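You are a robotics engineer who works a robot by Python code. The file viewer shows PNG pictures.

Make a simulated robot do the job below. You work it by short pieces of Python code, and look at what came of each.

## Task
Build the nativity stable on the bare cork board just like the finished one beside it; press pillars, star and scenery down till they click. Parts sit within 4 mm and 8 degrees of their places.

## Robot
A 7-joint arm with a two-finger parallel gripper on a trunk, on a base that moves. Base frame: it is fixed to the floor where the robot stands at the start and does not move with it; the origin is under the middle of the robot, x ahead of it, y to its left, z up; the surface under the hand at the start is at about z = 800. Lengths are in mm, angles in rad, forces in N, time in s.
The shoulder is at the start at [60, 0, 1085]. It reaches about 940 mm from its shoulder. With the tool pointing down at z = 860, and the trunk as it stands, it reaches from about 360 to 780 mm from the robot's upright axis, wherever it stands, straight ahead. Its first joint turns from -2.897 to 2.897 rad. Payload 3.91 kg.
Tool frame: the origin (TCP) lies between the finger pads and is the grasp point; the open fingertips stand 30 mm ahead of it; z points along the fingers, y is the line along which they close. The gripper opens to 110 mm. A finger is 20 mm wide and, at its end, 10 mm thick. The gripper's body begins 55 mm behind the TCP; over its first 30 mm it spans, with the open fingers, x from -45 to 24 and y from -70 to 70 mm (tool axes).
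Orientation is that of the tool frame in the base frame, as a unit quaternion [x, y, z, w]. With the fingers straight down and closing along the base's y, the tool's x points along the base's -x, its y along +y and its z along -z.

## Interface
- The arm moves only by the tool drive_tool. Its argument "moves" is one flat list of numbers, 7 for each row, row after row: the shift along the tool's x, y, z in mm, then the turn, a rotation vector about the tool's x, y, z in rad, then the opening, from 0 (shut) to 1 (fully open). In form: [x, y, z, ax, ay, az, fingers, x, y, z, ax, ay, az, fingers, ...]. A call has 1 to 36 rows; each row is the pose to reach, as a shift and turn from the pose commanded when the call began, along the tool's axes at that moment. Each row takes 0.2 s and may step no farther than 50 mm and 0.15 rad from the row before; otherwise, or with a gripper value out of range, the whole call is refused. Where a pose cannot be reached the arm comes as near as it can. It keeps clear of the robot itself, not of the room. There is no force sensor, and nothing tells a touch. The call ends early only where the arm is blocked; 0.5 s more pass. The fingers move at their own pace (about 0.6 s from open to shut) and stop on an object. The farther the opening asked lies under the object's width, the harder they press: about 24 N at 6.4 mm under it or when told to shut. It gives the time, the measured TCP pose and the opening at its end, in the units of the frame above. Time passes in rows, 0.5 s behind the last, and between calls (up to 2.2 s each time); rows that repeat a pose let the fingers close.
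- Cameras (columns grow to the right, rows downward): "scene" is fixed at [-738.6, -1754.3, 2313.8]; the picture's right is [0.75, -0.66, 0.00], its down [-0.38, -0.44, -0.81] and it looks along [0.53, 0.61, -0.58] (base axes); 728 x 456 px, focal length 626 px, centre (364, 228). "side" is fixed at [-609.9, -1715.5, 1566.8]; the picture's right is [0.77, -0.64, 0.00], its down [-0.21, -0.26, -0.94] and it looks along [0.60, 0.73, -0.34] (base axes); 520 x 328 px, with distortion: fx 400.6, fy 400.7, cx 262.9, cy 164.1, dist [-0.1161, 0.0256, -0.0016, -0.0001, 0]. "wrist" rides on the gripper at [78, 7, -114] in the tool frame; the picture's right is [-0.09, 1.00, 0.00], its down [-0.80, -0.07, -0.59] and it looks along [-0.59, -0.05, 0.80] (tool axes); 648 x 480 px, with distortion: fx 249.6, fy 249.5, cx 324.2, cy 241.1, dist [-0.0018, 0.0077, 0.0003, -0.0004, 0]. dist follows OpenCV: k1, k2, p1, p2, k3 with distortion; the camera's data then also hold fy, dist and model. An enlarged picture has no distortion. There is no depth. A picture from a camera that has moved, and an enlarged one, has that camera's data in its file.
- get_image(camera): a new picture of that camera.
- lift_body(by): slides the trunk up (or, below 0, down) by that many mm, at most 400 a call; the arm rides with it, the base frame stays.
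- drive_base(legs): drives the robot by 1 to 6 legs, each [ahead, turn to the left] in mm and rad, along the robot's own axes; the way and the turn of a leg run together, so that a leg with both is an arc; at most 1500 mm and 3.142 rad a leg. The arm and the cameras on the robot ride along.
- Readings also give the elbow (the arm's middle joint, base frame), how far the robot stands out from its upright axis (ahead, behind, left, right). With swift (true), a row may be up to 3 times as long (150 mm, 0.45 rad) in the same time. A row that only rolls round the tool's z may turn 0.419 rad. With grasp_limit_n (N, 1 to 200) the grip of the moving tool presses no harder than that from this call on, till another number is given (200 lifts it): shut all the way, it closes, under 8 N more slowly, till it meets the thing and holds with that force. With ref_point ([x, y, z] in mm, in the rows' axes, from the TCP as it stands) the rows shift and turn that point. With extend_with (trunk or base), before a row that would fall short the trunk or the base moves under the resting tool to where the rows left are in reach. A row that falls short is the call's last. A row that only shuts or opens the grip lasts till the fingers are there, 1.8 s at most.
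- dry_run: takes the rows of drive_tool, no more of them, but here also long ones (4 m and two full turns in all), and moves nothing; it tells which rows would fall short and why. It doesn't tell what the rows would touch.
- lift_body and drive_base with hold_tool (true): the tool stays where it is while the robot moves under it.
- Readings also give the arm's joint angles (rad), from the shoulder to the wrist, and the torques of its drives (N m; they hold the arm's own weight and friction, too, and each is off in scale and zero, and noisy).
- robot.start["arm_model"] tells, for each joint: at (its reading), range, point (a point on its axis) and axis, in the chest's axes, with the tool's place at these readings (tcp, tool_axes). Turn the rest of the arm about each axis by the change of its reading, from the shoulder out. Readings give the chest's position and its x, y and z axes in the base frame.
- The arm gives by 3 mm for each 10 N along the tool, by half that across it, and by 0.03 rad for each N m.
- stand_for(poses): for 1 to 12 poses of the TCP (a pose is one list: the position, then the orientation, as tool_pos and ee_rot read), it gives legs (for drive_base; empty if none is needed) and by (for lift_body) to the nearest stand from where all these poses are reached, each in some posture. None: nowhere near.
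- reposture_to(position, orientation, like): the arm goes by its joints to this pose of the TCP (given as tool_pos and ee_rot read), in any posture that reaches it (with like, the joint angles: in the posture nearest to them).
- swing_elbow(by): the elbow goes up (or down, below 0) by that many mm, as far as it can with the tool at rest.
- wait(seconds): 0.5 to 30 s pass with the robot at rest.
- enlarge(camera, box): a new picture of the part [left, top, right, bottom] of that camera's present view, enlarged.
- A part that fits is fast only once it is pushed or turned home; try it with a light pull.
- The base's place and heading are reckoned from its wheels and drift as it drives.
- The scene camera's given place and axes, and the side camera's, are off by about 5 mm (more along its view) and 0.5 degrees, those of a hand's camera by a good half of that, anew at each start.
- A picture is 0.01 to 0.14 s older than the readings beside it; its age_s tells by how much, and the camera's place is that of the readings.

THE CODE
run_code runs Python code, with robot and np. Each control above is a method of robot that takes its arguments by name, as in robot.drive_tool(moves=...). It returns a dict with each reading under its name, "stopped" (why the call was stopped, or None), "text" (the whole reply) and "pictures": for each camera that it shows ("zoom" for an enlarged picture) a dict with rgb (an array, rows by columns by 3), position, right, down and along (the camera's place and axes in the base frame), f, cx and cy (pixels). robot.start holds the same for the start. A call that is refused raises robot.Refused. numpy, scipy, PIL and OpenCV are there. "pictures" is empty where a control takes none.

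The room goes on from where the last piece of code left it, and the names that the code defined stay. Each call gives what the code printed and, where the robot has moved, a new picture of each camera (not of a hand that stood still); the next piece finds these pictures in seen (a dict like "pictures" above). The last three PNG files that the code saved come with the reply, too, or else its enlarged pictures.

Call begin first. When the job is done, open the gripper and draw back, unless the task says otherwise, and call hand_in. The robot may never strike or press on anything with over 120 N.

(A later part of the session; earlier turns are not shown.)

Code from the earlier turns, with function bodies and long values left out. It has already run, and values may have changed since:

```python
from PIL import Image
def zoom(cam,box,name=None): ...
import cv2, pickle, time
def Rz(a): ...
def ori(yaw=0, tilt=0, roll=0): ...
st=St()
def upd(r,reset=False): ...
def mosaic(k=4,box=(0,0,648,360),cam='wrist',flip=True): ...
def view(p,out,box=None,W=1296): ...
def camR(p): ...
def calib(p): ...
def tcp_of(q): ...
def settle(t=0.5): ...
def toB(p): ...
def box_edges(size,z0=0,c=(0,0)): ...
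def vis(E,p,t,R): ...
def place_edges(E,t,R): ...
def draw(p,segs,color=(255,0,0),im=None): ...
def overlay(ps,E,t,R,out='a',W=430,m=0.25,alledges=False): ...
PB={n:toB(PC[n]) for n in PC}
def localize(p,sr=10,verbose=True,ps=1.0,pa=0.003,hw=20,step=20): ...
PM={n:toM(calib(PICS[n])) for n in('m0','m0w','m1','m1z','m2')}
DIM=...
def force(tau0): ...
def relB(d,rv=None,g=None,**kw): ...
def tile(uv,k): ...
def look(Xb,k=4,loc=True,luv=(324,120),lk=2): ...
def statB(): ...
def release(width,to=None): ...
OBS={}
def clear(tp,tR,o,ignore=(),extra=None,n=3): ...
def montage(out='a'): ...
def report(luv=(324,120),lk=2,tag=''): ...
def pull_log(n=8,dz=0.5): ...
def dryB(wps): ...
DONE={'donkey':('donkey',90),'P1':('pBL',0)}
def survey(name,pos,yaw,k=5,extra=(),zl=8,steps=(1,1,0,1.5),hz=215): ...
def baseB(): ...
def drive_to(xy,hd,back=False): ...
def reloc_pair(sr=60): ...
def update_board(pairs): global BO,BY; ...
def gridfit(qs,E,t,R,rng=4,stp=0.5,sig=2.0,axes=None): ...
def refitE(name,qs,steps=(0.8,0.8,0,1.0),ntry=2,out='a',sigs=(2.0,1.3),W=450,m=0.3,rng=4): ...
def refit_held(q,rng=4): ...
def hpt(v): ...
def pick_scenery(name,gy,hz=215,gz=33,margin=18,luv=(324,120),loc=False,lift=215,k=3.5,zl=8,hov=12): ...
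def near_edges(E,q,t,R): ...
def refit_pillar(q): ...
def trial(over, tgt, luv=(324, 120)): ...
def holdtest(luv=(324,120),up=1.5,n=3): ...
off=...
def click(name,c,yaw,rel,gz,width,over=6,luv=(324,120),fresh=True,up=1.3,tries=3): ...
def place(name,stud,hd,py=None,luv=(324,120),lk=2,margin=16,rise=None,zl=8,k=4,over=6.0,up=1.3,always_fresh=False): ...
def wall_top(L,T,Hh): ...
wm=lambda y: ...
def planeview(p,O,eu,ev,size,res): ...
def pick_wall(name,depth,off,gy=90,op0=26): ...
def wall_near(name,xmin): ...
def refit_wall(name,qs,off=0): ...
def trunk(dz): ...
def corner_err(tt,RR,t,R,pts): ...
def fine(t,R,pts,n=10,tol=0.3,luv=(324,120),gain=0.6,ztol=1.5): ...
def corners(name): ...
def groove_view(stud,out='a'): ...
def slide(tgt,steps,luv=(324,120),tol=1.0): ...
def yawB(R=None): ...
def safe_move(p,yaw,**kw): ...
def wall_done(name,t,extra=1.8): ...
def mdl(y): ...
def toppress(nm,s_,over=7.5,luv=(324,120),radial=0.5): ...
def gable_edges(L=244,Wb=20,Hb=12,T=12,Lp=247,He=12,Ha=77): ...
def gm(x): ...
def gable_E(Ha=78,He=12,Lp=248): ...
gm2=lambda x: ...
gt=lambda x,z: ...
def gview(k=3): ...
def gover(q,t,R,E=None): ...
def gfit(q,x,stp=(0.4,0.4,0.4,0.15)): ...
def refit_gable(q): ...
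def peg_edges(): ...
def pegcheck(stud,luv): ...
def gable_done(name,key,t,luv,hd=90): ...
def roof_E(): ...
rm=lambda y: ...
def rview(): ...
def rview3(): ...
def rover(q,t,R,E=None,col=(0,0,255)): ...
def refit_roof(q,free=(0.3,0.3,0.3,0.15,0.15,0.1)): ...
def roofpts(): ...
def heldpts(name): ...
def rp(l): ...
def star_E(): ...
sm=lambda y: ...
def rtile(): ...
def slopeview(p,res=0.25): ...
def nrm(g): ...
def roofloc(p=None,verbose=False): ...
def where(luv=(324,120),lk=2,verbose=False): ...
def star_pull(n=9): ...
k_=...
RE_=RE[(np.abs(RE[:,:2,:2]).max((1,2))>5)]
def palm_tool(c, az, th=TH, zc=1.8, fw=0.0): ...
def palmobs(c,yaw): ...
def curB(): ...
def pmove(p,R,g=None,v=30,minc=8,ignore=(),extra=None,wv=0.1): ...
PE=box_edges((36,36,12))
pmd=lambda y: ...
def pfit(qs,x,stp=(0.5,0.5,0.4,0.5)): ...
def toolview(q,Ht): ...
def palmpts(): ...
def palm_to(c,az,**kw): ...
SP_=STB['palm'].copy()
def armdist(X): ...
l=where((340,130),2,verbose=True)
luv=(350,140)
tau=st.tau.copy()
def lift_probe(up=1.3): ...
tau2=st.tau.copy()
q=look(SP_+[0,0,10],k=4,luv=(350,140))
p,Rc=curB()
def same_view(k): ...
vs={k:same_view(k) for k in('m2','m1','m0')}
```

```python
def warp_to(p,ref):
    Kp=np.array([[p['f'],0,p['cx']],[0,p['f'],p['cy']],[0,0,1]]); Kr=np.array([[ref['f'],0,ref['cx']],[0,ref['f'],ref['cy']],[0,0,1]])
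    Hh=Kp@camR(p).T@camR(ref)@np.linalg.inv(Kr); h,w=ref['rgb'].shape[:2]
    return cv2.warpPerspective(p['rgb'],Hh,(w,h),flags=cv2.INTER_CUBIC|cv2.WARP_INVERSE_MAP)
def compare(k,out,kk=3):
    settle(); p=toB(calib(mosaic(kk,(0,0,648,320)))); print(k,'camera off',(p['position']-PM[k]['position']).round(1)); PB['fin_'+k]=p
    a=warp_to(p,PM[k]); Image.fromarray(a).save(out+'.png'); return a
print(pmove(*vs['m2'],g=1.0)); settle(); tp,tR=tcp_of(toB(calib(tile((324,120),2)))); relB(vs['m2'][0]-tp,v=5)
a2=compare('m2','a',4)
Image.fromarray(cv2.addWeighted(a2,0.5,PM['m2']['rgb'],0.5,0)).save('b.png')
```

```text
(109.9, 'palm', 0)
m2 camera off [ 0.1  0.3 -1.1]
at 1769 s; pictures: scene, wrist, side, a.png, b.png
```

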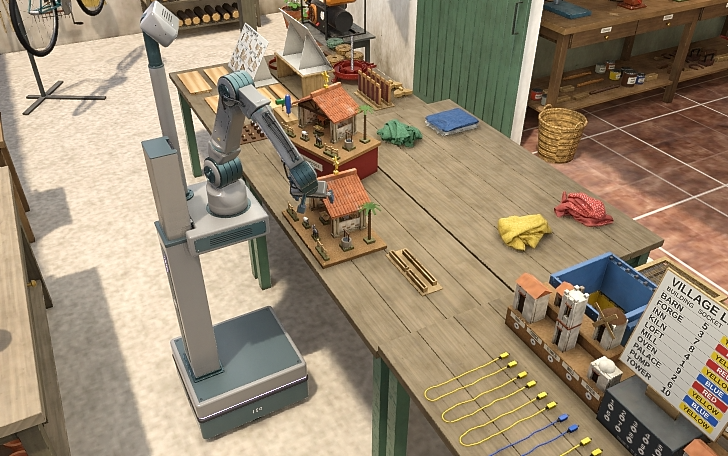

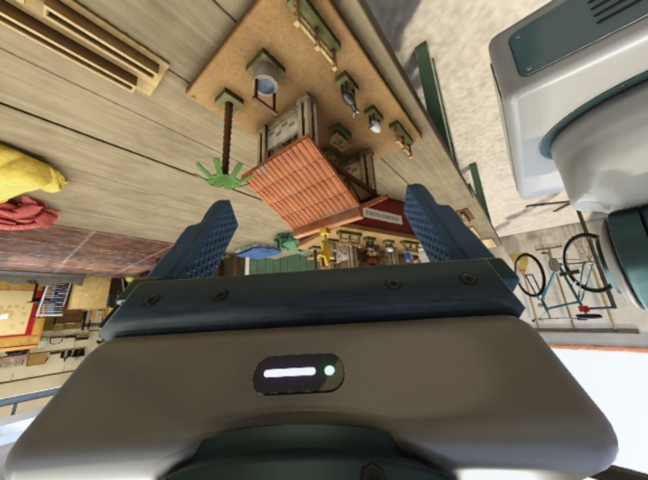

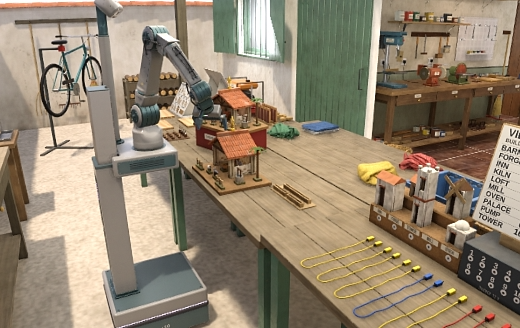

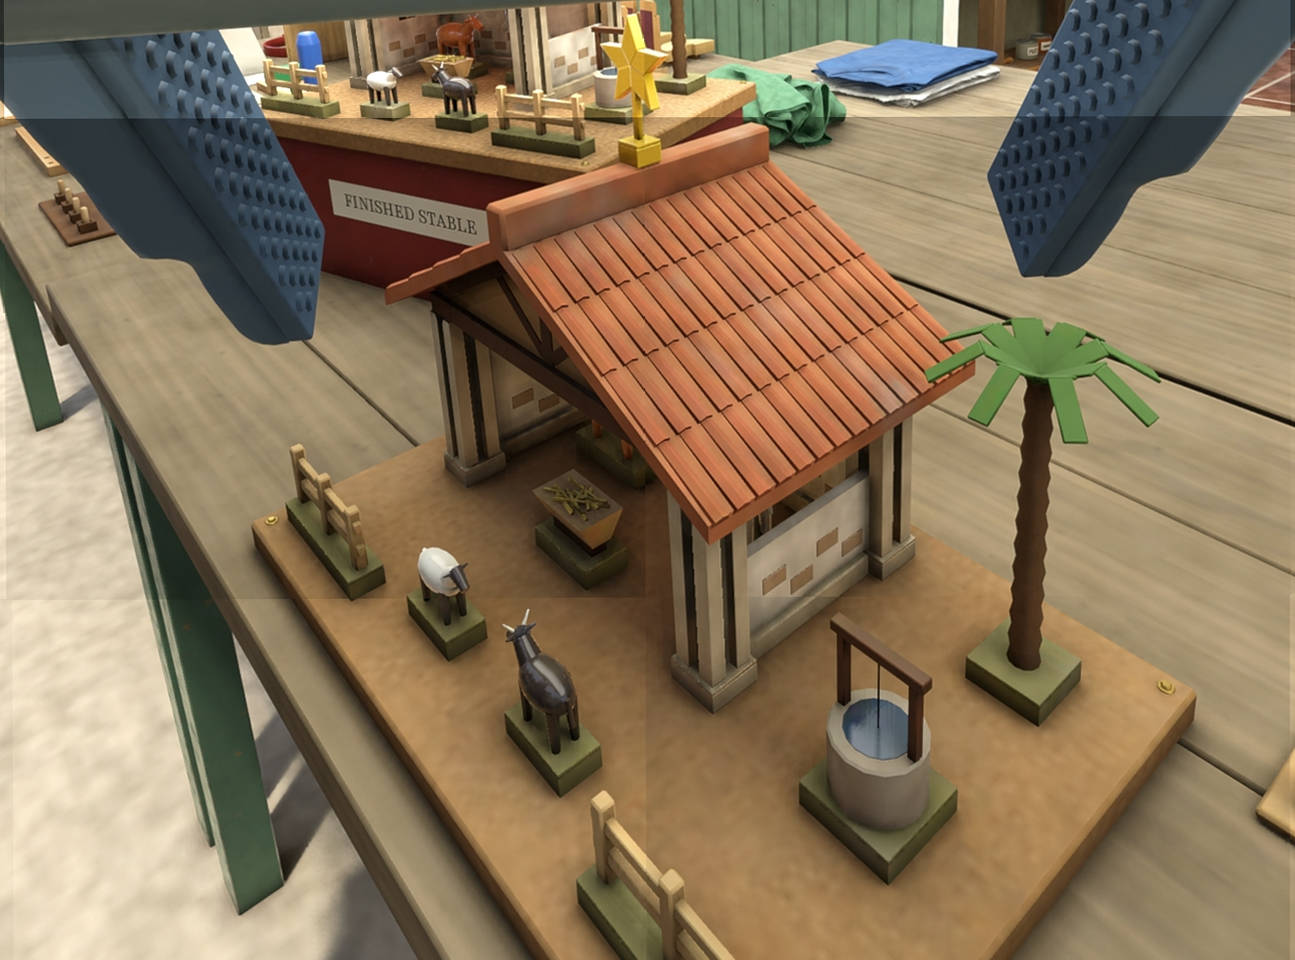

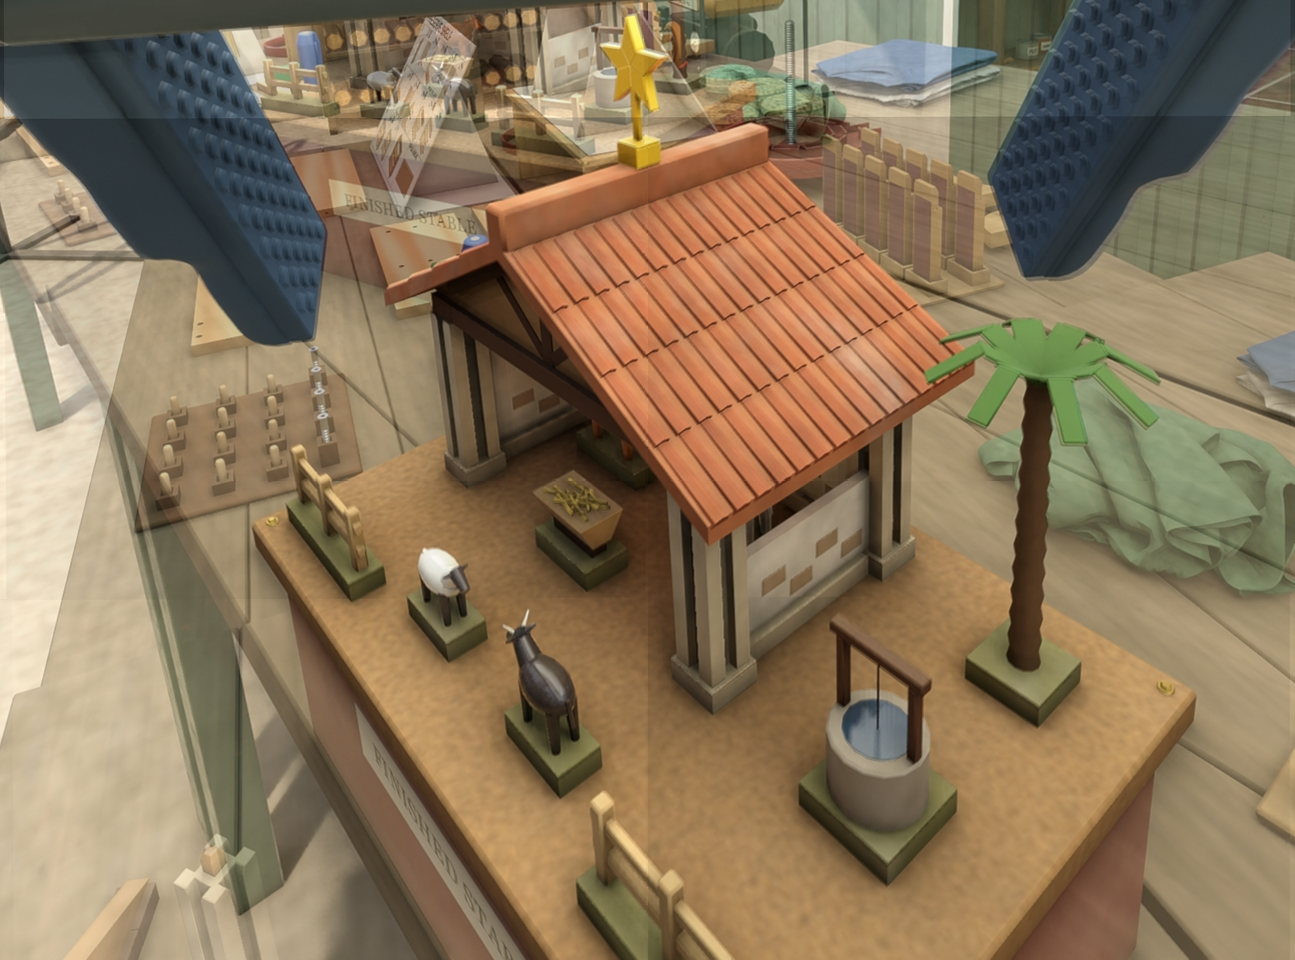

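```python
print(pmove([-120,-60,400],ori(10,25)))
r=robot.drive_base(legs=[[-270,0]]); upd(r,True); print(r['stopped'],baseB()); st.yaw=yawB()
print(dryB([(vs['m0'][0]+[-40,0,100],vs['m0'][1]),vs['m0']]))
print(pmove(vs['m0'][0]+[-40,0,100],vs['m0'][1])); print(pmove(vs['m0'][0]+[-20,0,20],vs['m0'][1],v=20)); settle()
l=localize(calib(tile((324,150),2)),sr=40,ps=15,pa=0.02); k_=toB(calib(tile((324,150),2))); off=l['position']-k_['position']; print(l['loc'],off)
assert l['loc']>15 and np.linalg.norm(off)<20
relB(PM['m0']['position']-l['position'],v=8); settle()
l=localize(calib(tile((324,150),2)),sr=40,ps=15,pa=0.02); print(l['position']-PM['m0']['position'])
p=toB(calib(mosaic(4,(0,0,648,320))))
for kk_ in('position','right','down','along'): p[kk_]=l[kk_]
a0=warp_to(p,PM['m0']); Image.fromarray(a0).save('a.png'); Image.fromarray(cv2.addWeighted(a0,0.5,PM['m0']['rgb'],0.5,0)).save('b.png')
```

```text
(173.3, 'star', 7)
None (array([-717.923,   63.587]), np.float64(0.8465853850264402))
would fall short: row 1, 2 (row 1: joint 4 at its end (1 is at the shoulder); short by 122.0 mm and 0.314 rad; another posture of the arm reaches the last pose; with extend_with the robot looks for a place from which the rows are in reach)
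False
RESYNC [-88.103 -23.849  77.76 ] [ 2.45  16.942  6.4  ]
Traceback (most recent call last):
  File "code186", line 4, in <module>
    print(pmove(vs['m0'][0]+[-40,0,100],vs['m0'][1])); print(pmove(vs['m0'][0]+[-20,0,20],vs['m0'][1],v=20)); settle()
          ~~~~~^^^^^^^^^^^^^^^^^^^^^^^^^^^^^^^^^^^^^
  File "code171", line 8, in pmove
    ok=goB(p,R=R,g=g,v=v,wv=wv); assert ok; assert not resync(6,1.5); st.yaw=yawB(); return c
                                                   ^^^^^^^^^^^^^^^^^
AssertionError
at 1774 s; pictures: scene, wrist, side
```

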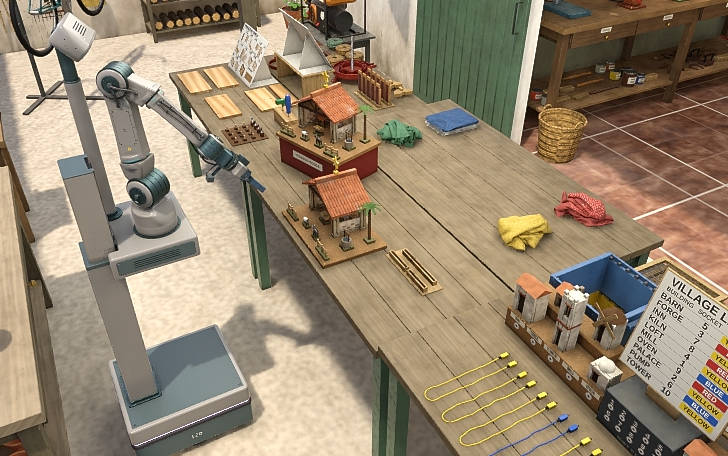

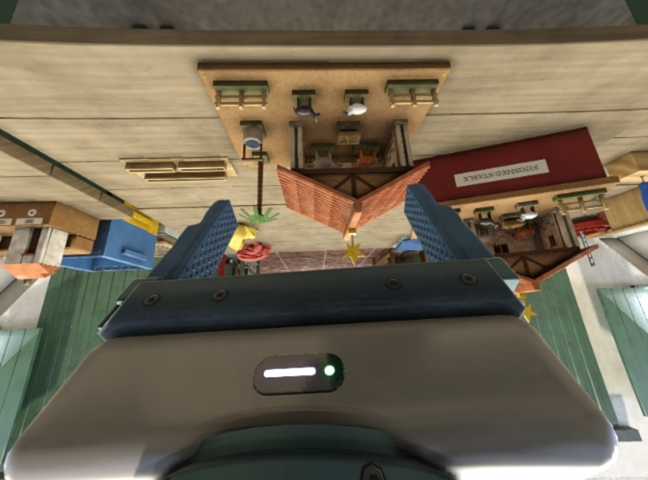

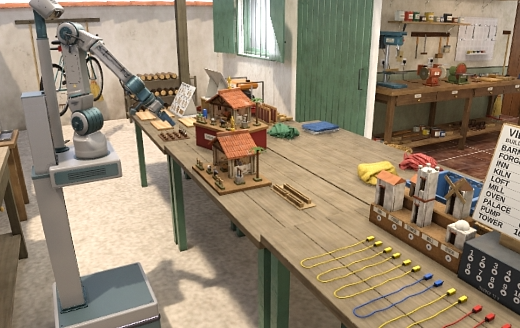

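```python
upd(st.r,True); statB(); p,Rc=curB(); print(clear(p,Rc,110),clear(p-[0,0,200],Rc,110), st.r['stands out'])
trunk(-200); settle(); statB()
p=toB(calib(mosaic(4,(162,90,486,329.9)))); PB['fin_front']=p; view(p,'a',W=1296)
l=localize(p,sr=40,ps=15,pa=0.02); print(l['loc'])
if l['loc']>15:
    im=l['rgb'].copy()
    for nm,(c_,hd_) in DONE.items():
        if nm in('roof',): E=RE_
        elif nm=='star': E=box_edges((16,16,12))
        elif nm.startswith('gable'): E=box_edges((244,20,12))
        elif nm.startswith('wall'): E=box_edges(DIM[nm])
        else: E=box_edges(DIM[nm])
        c_=np.array(c_,float)[:3]; sg=place_edges(E,c_,Rz(hd_)); im=draw(l,sg[vis(E,l,c_,Rz(hd_))],(255,0,0),im)
    Image.fromarray(cv2.addWeighted(im,0.55,l['rgb'],0.45,0)).save('b.png')
print({k:(np.round(v[0],1).tolist(),round(float(v[1]),1)) for k,v in DONE.items()})
```

```text
TCP_b [-321.5  -29.9  338.3] cmd [-321.5  -29.9  338.3] rot err [0. 0. 0.] open 109.8 q [ 0.87 -0.2   0.34  2.56  1.17  0.45 -1.61]
[('roof', 276.4), ('gableL', 308.5), ('fence1', 313.0)] [('fence1', 179.8), ('table', 187.7), ('board', 192.9)] [425.0, 250.0, 258.0, 258.0]
TCP_b [-322.1  -29.7  139.6] cmd [-321.5  -29.9  138.3] rot err [-0.   -0.04 -0.01] open 109.8 q [ 0.9  -0.2   0.37  2.56  1.18  0.45 -1.61]
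loc n 145 res mm 0.04 d [-1.96  0.94  0.57] [ 0.01  0.21 -0.05]
145
Traceback (most recent call last):
  File "code187", line 13, in <module>
    c_=np.array(c_,float)[:3]; sg=place_edges(E,c_,Rz(hd_)); im=draw(l,sg[vis(E,l,c_,Rz(hd_))],(255,0,0),im)
       ~~~~~~~~^^^^^^^^^^
ValueError: could not convert string to float: 'donkey'
at 1778 s; pictures: scene, wrist, side, a.png
```

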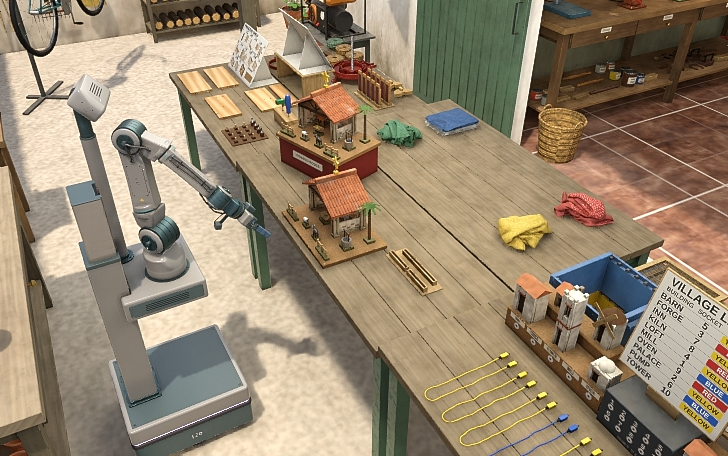

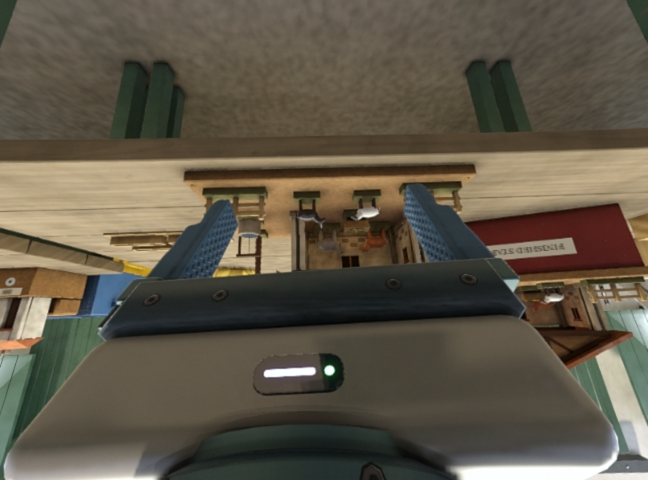

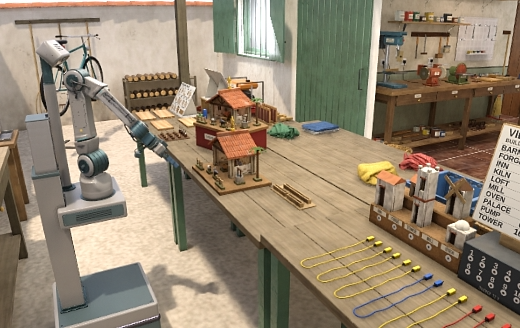

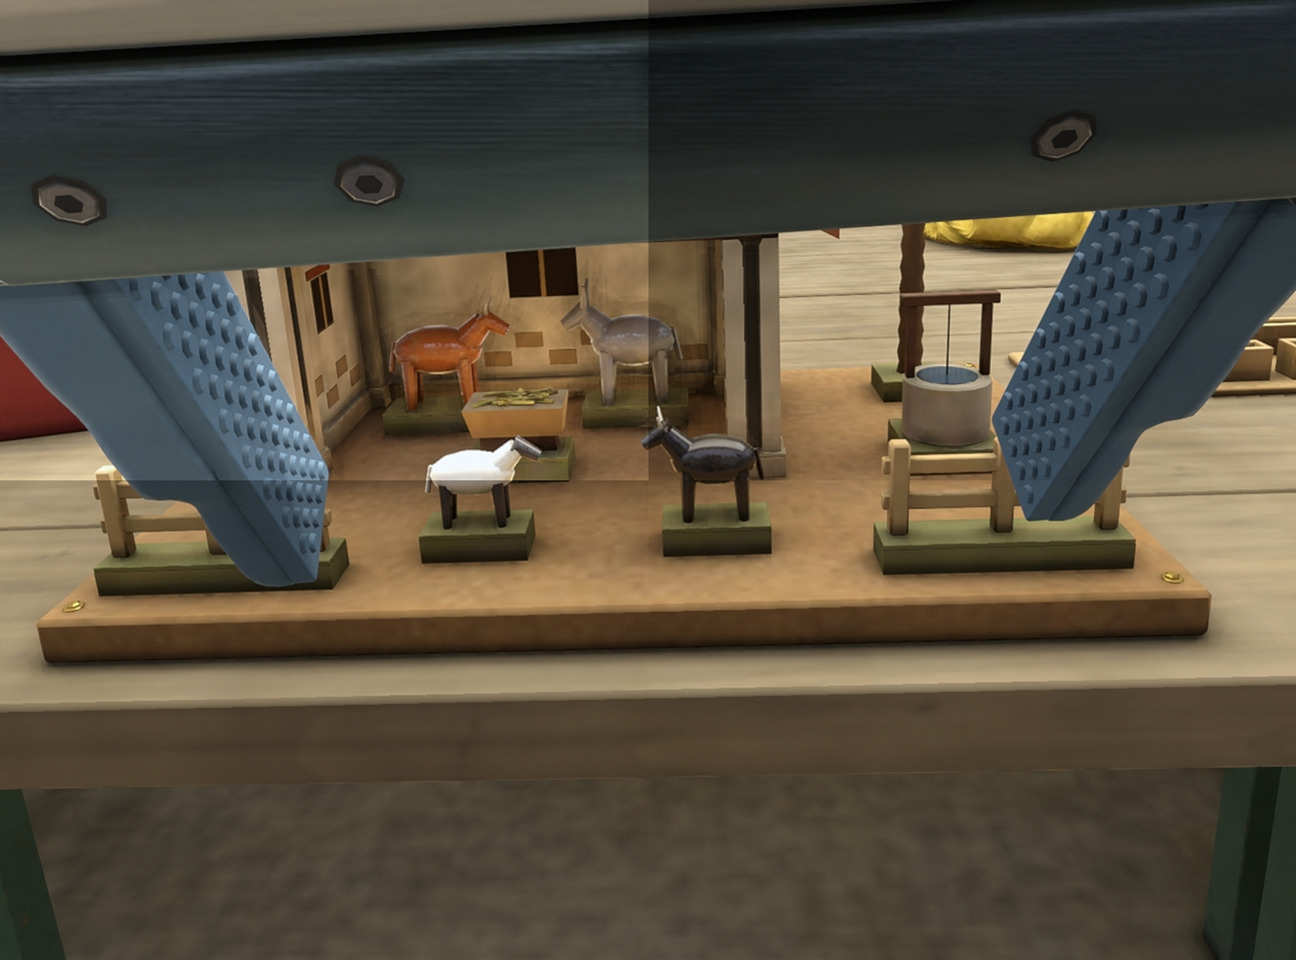

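```python
rows=[]
for O,eu,size in(([101.8,50,60],[0,-1,0],(220,120)),([45,157,60],[1,0,0],(110,120))):
    a=planeview(PM['m0'],O,eu,[0,0,-1],size,0.35); b=planeview(l,O,eu,[0,0,-1],size,0.35); rows.append((a,b))
im=np.vstack([np.hstack([r_[0] for r_ in rows]),np.hstack([r_[1] for r_ in rows])]); im=np.clip(255*(im/255.)**0.7,0,255).astype(np.uint8)
for x_ in range(0,im.shape[1],57): cv2.line(im,(x_,0),(x_,im.shape[0]),(0,255,255),1)
Image.fromarray(im).save('a.png')
trunk(170); settle(2.0); p=toB(calib(mosaic(3,(108,60,540,300)))); view(p,'b',W=1296)
z_=zoom('scene',[260,60,460,300],'c.png'); print(st.open)
```

```text
109.8
at 1782 s; pictures: scene, wrist, side, a.png, b.png, c.png
```

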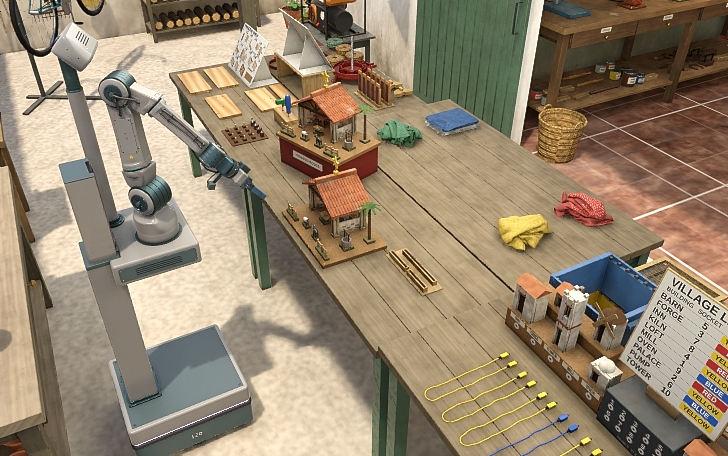

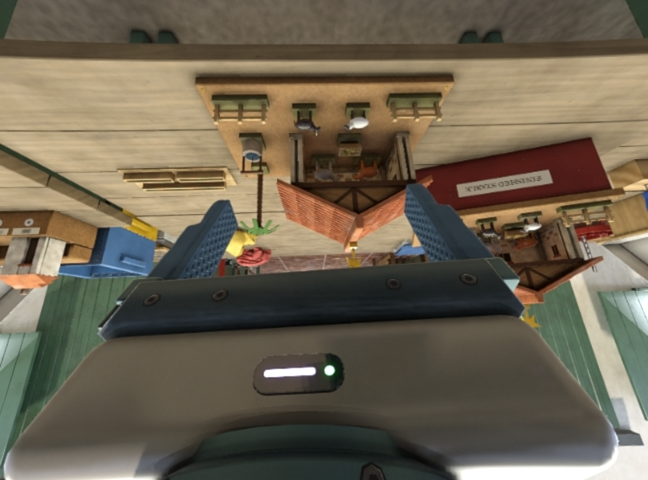

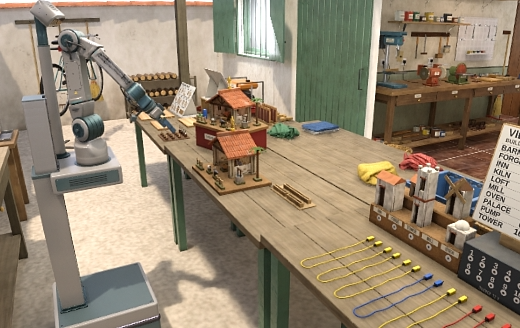

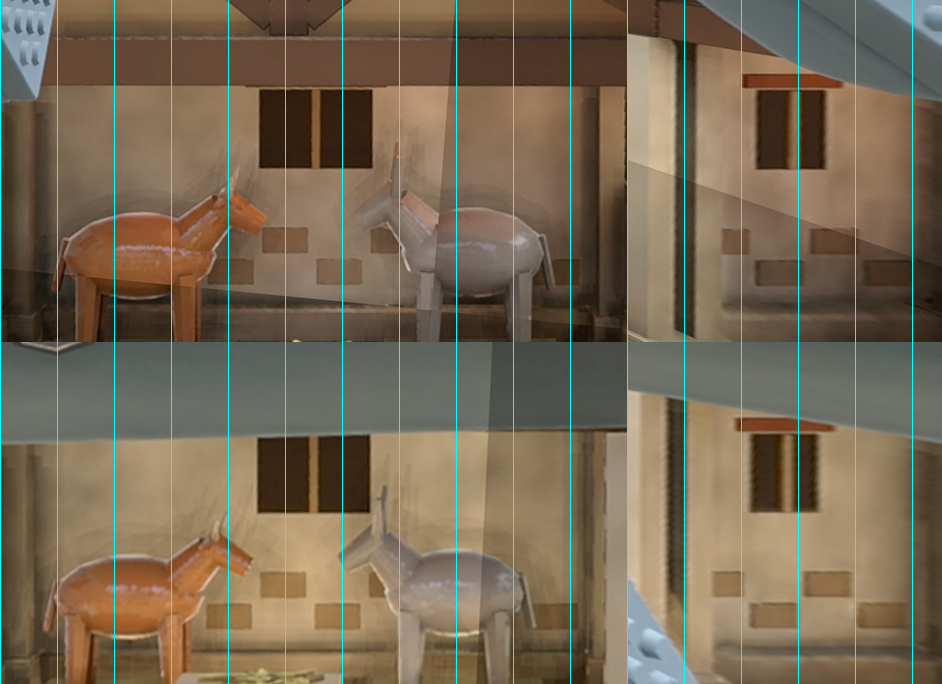

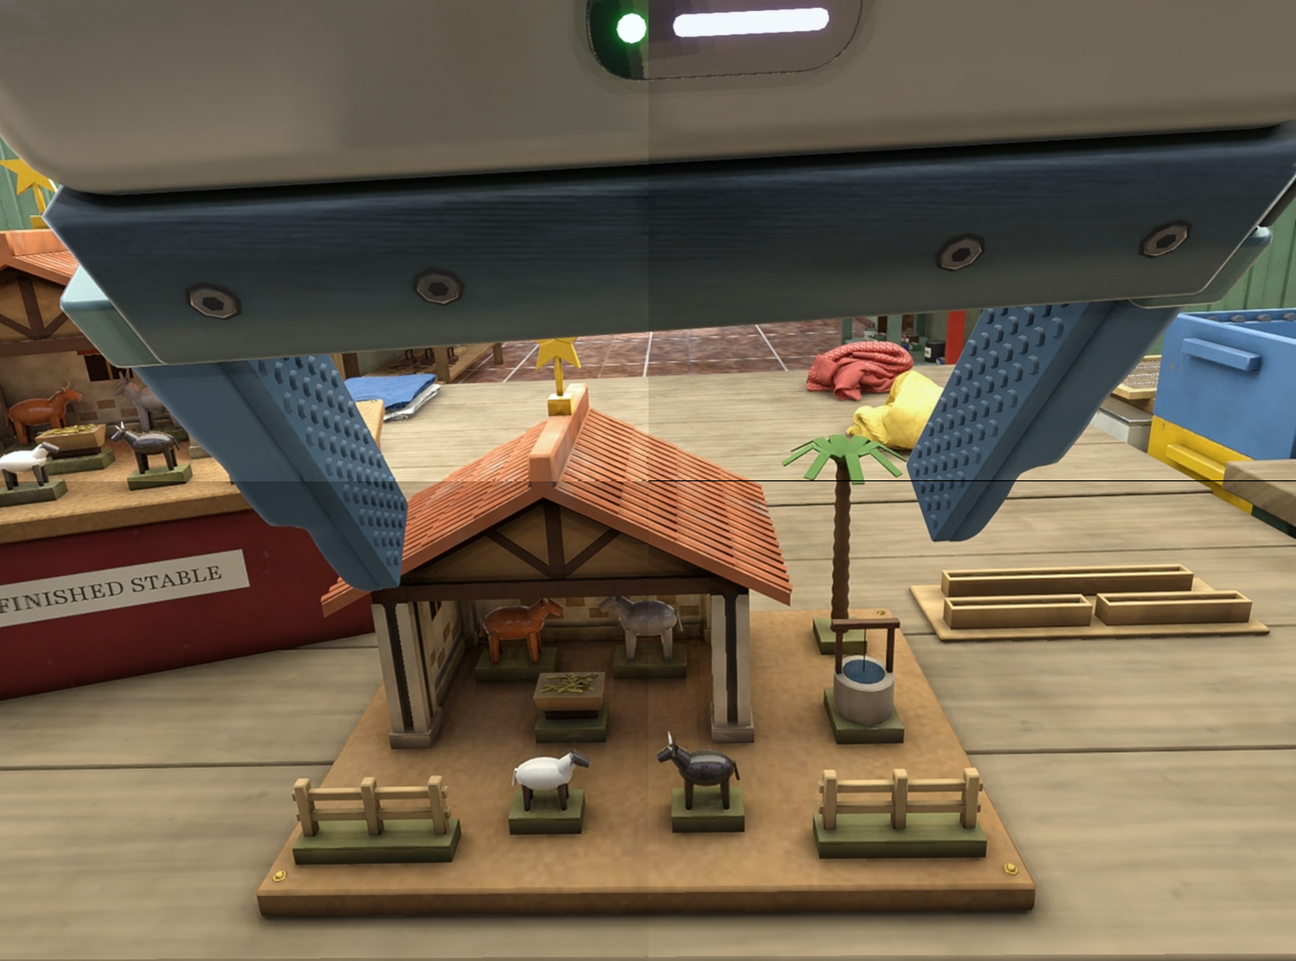

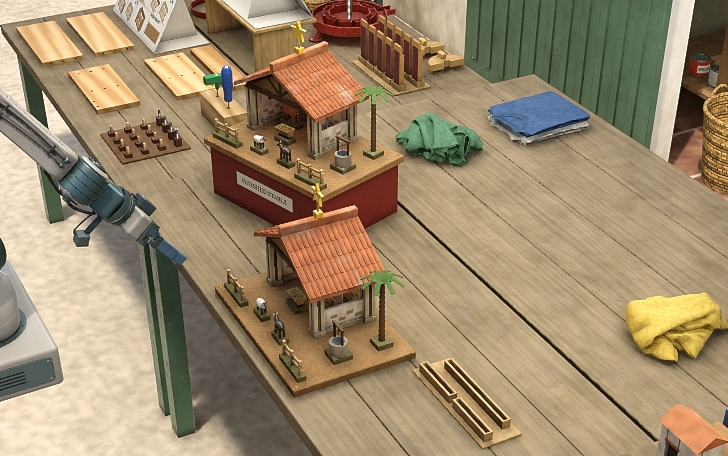

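Request:
hand_in()

```text
Handed in.
```

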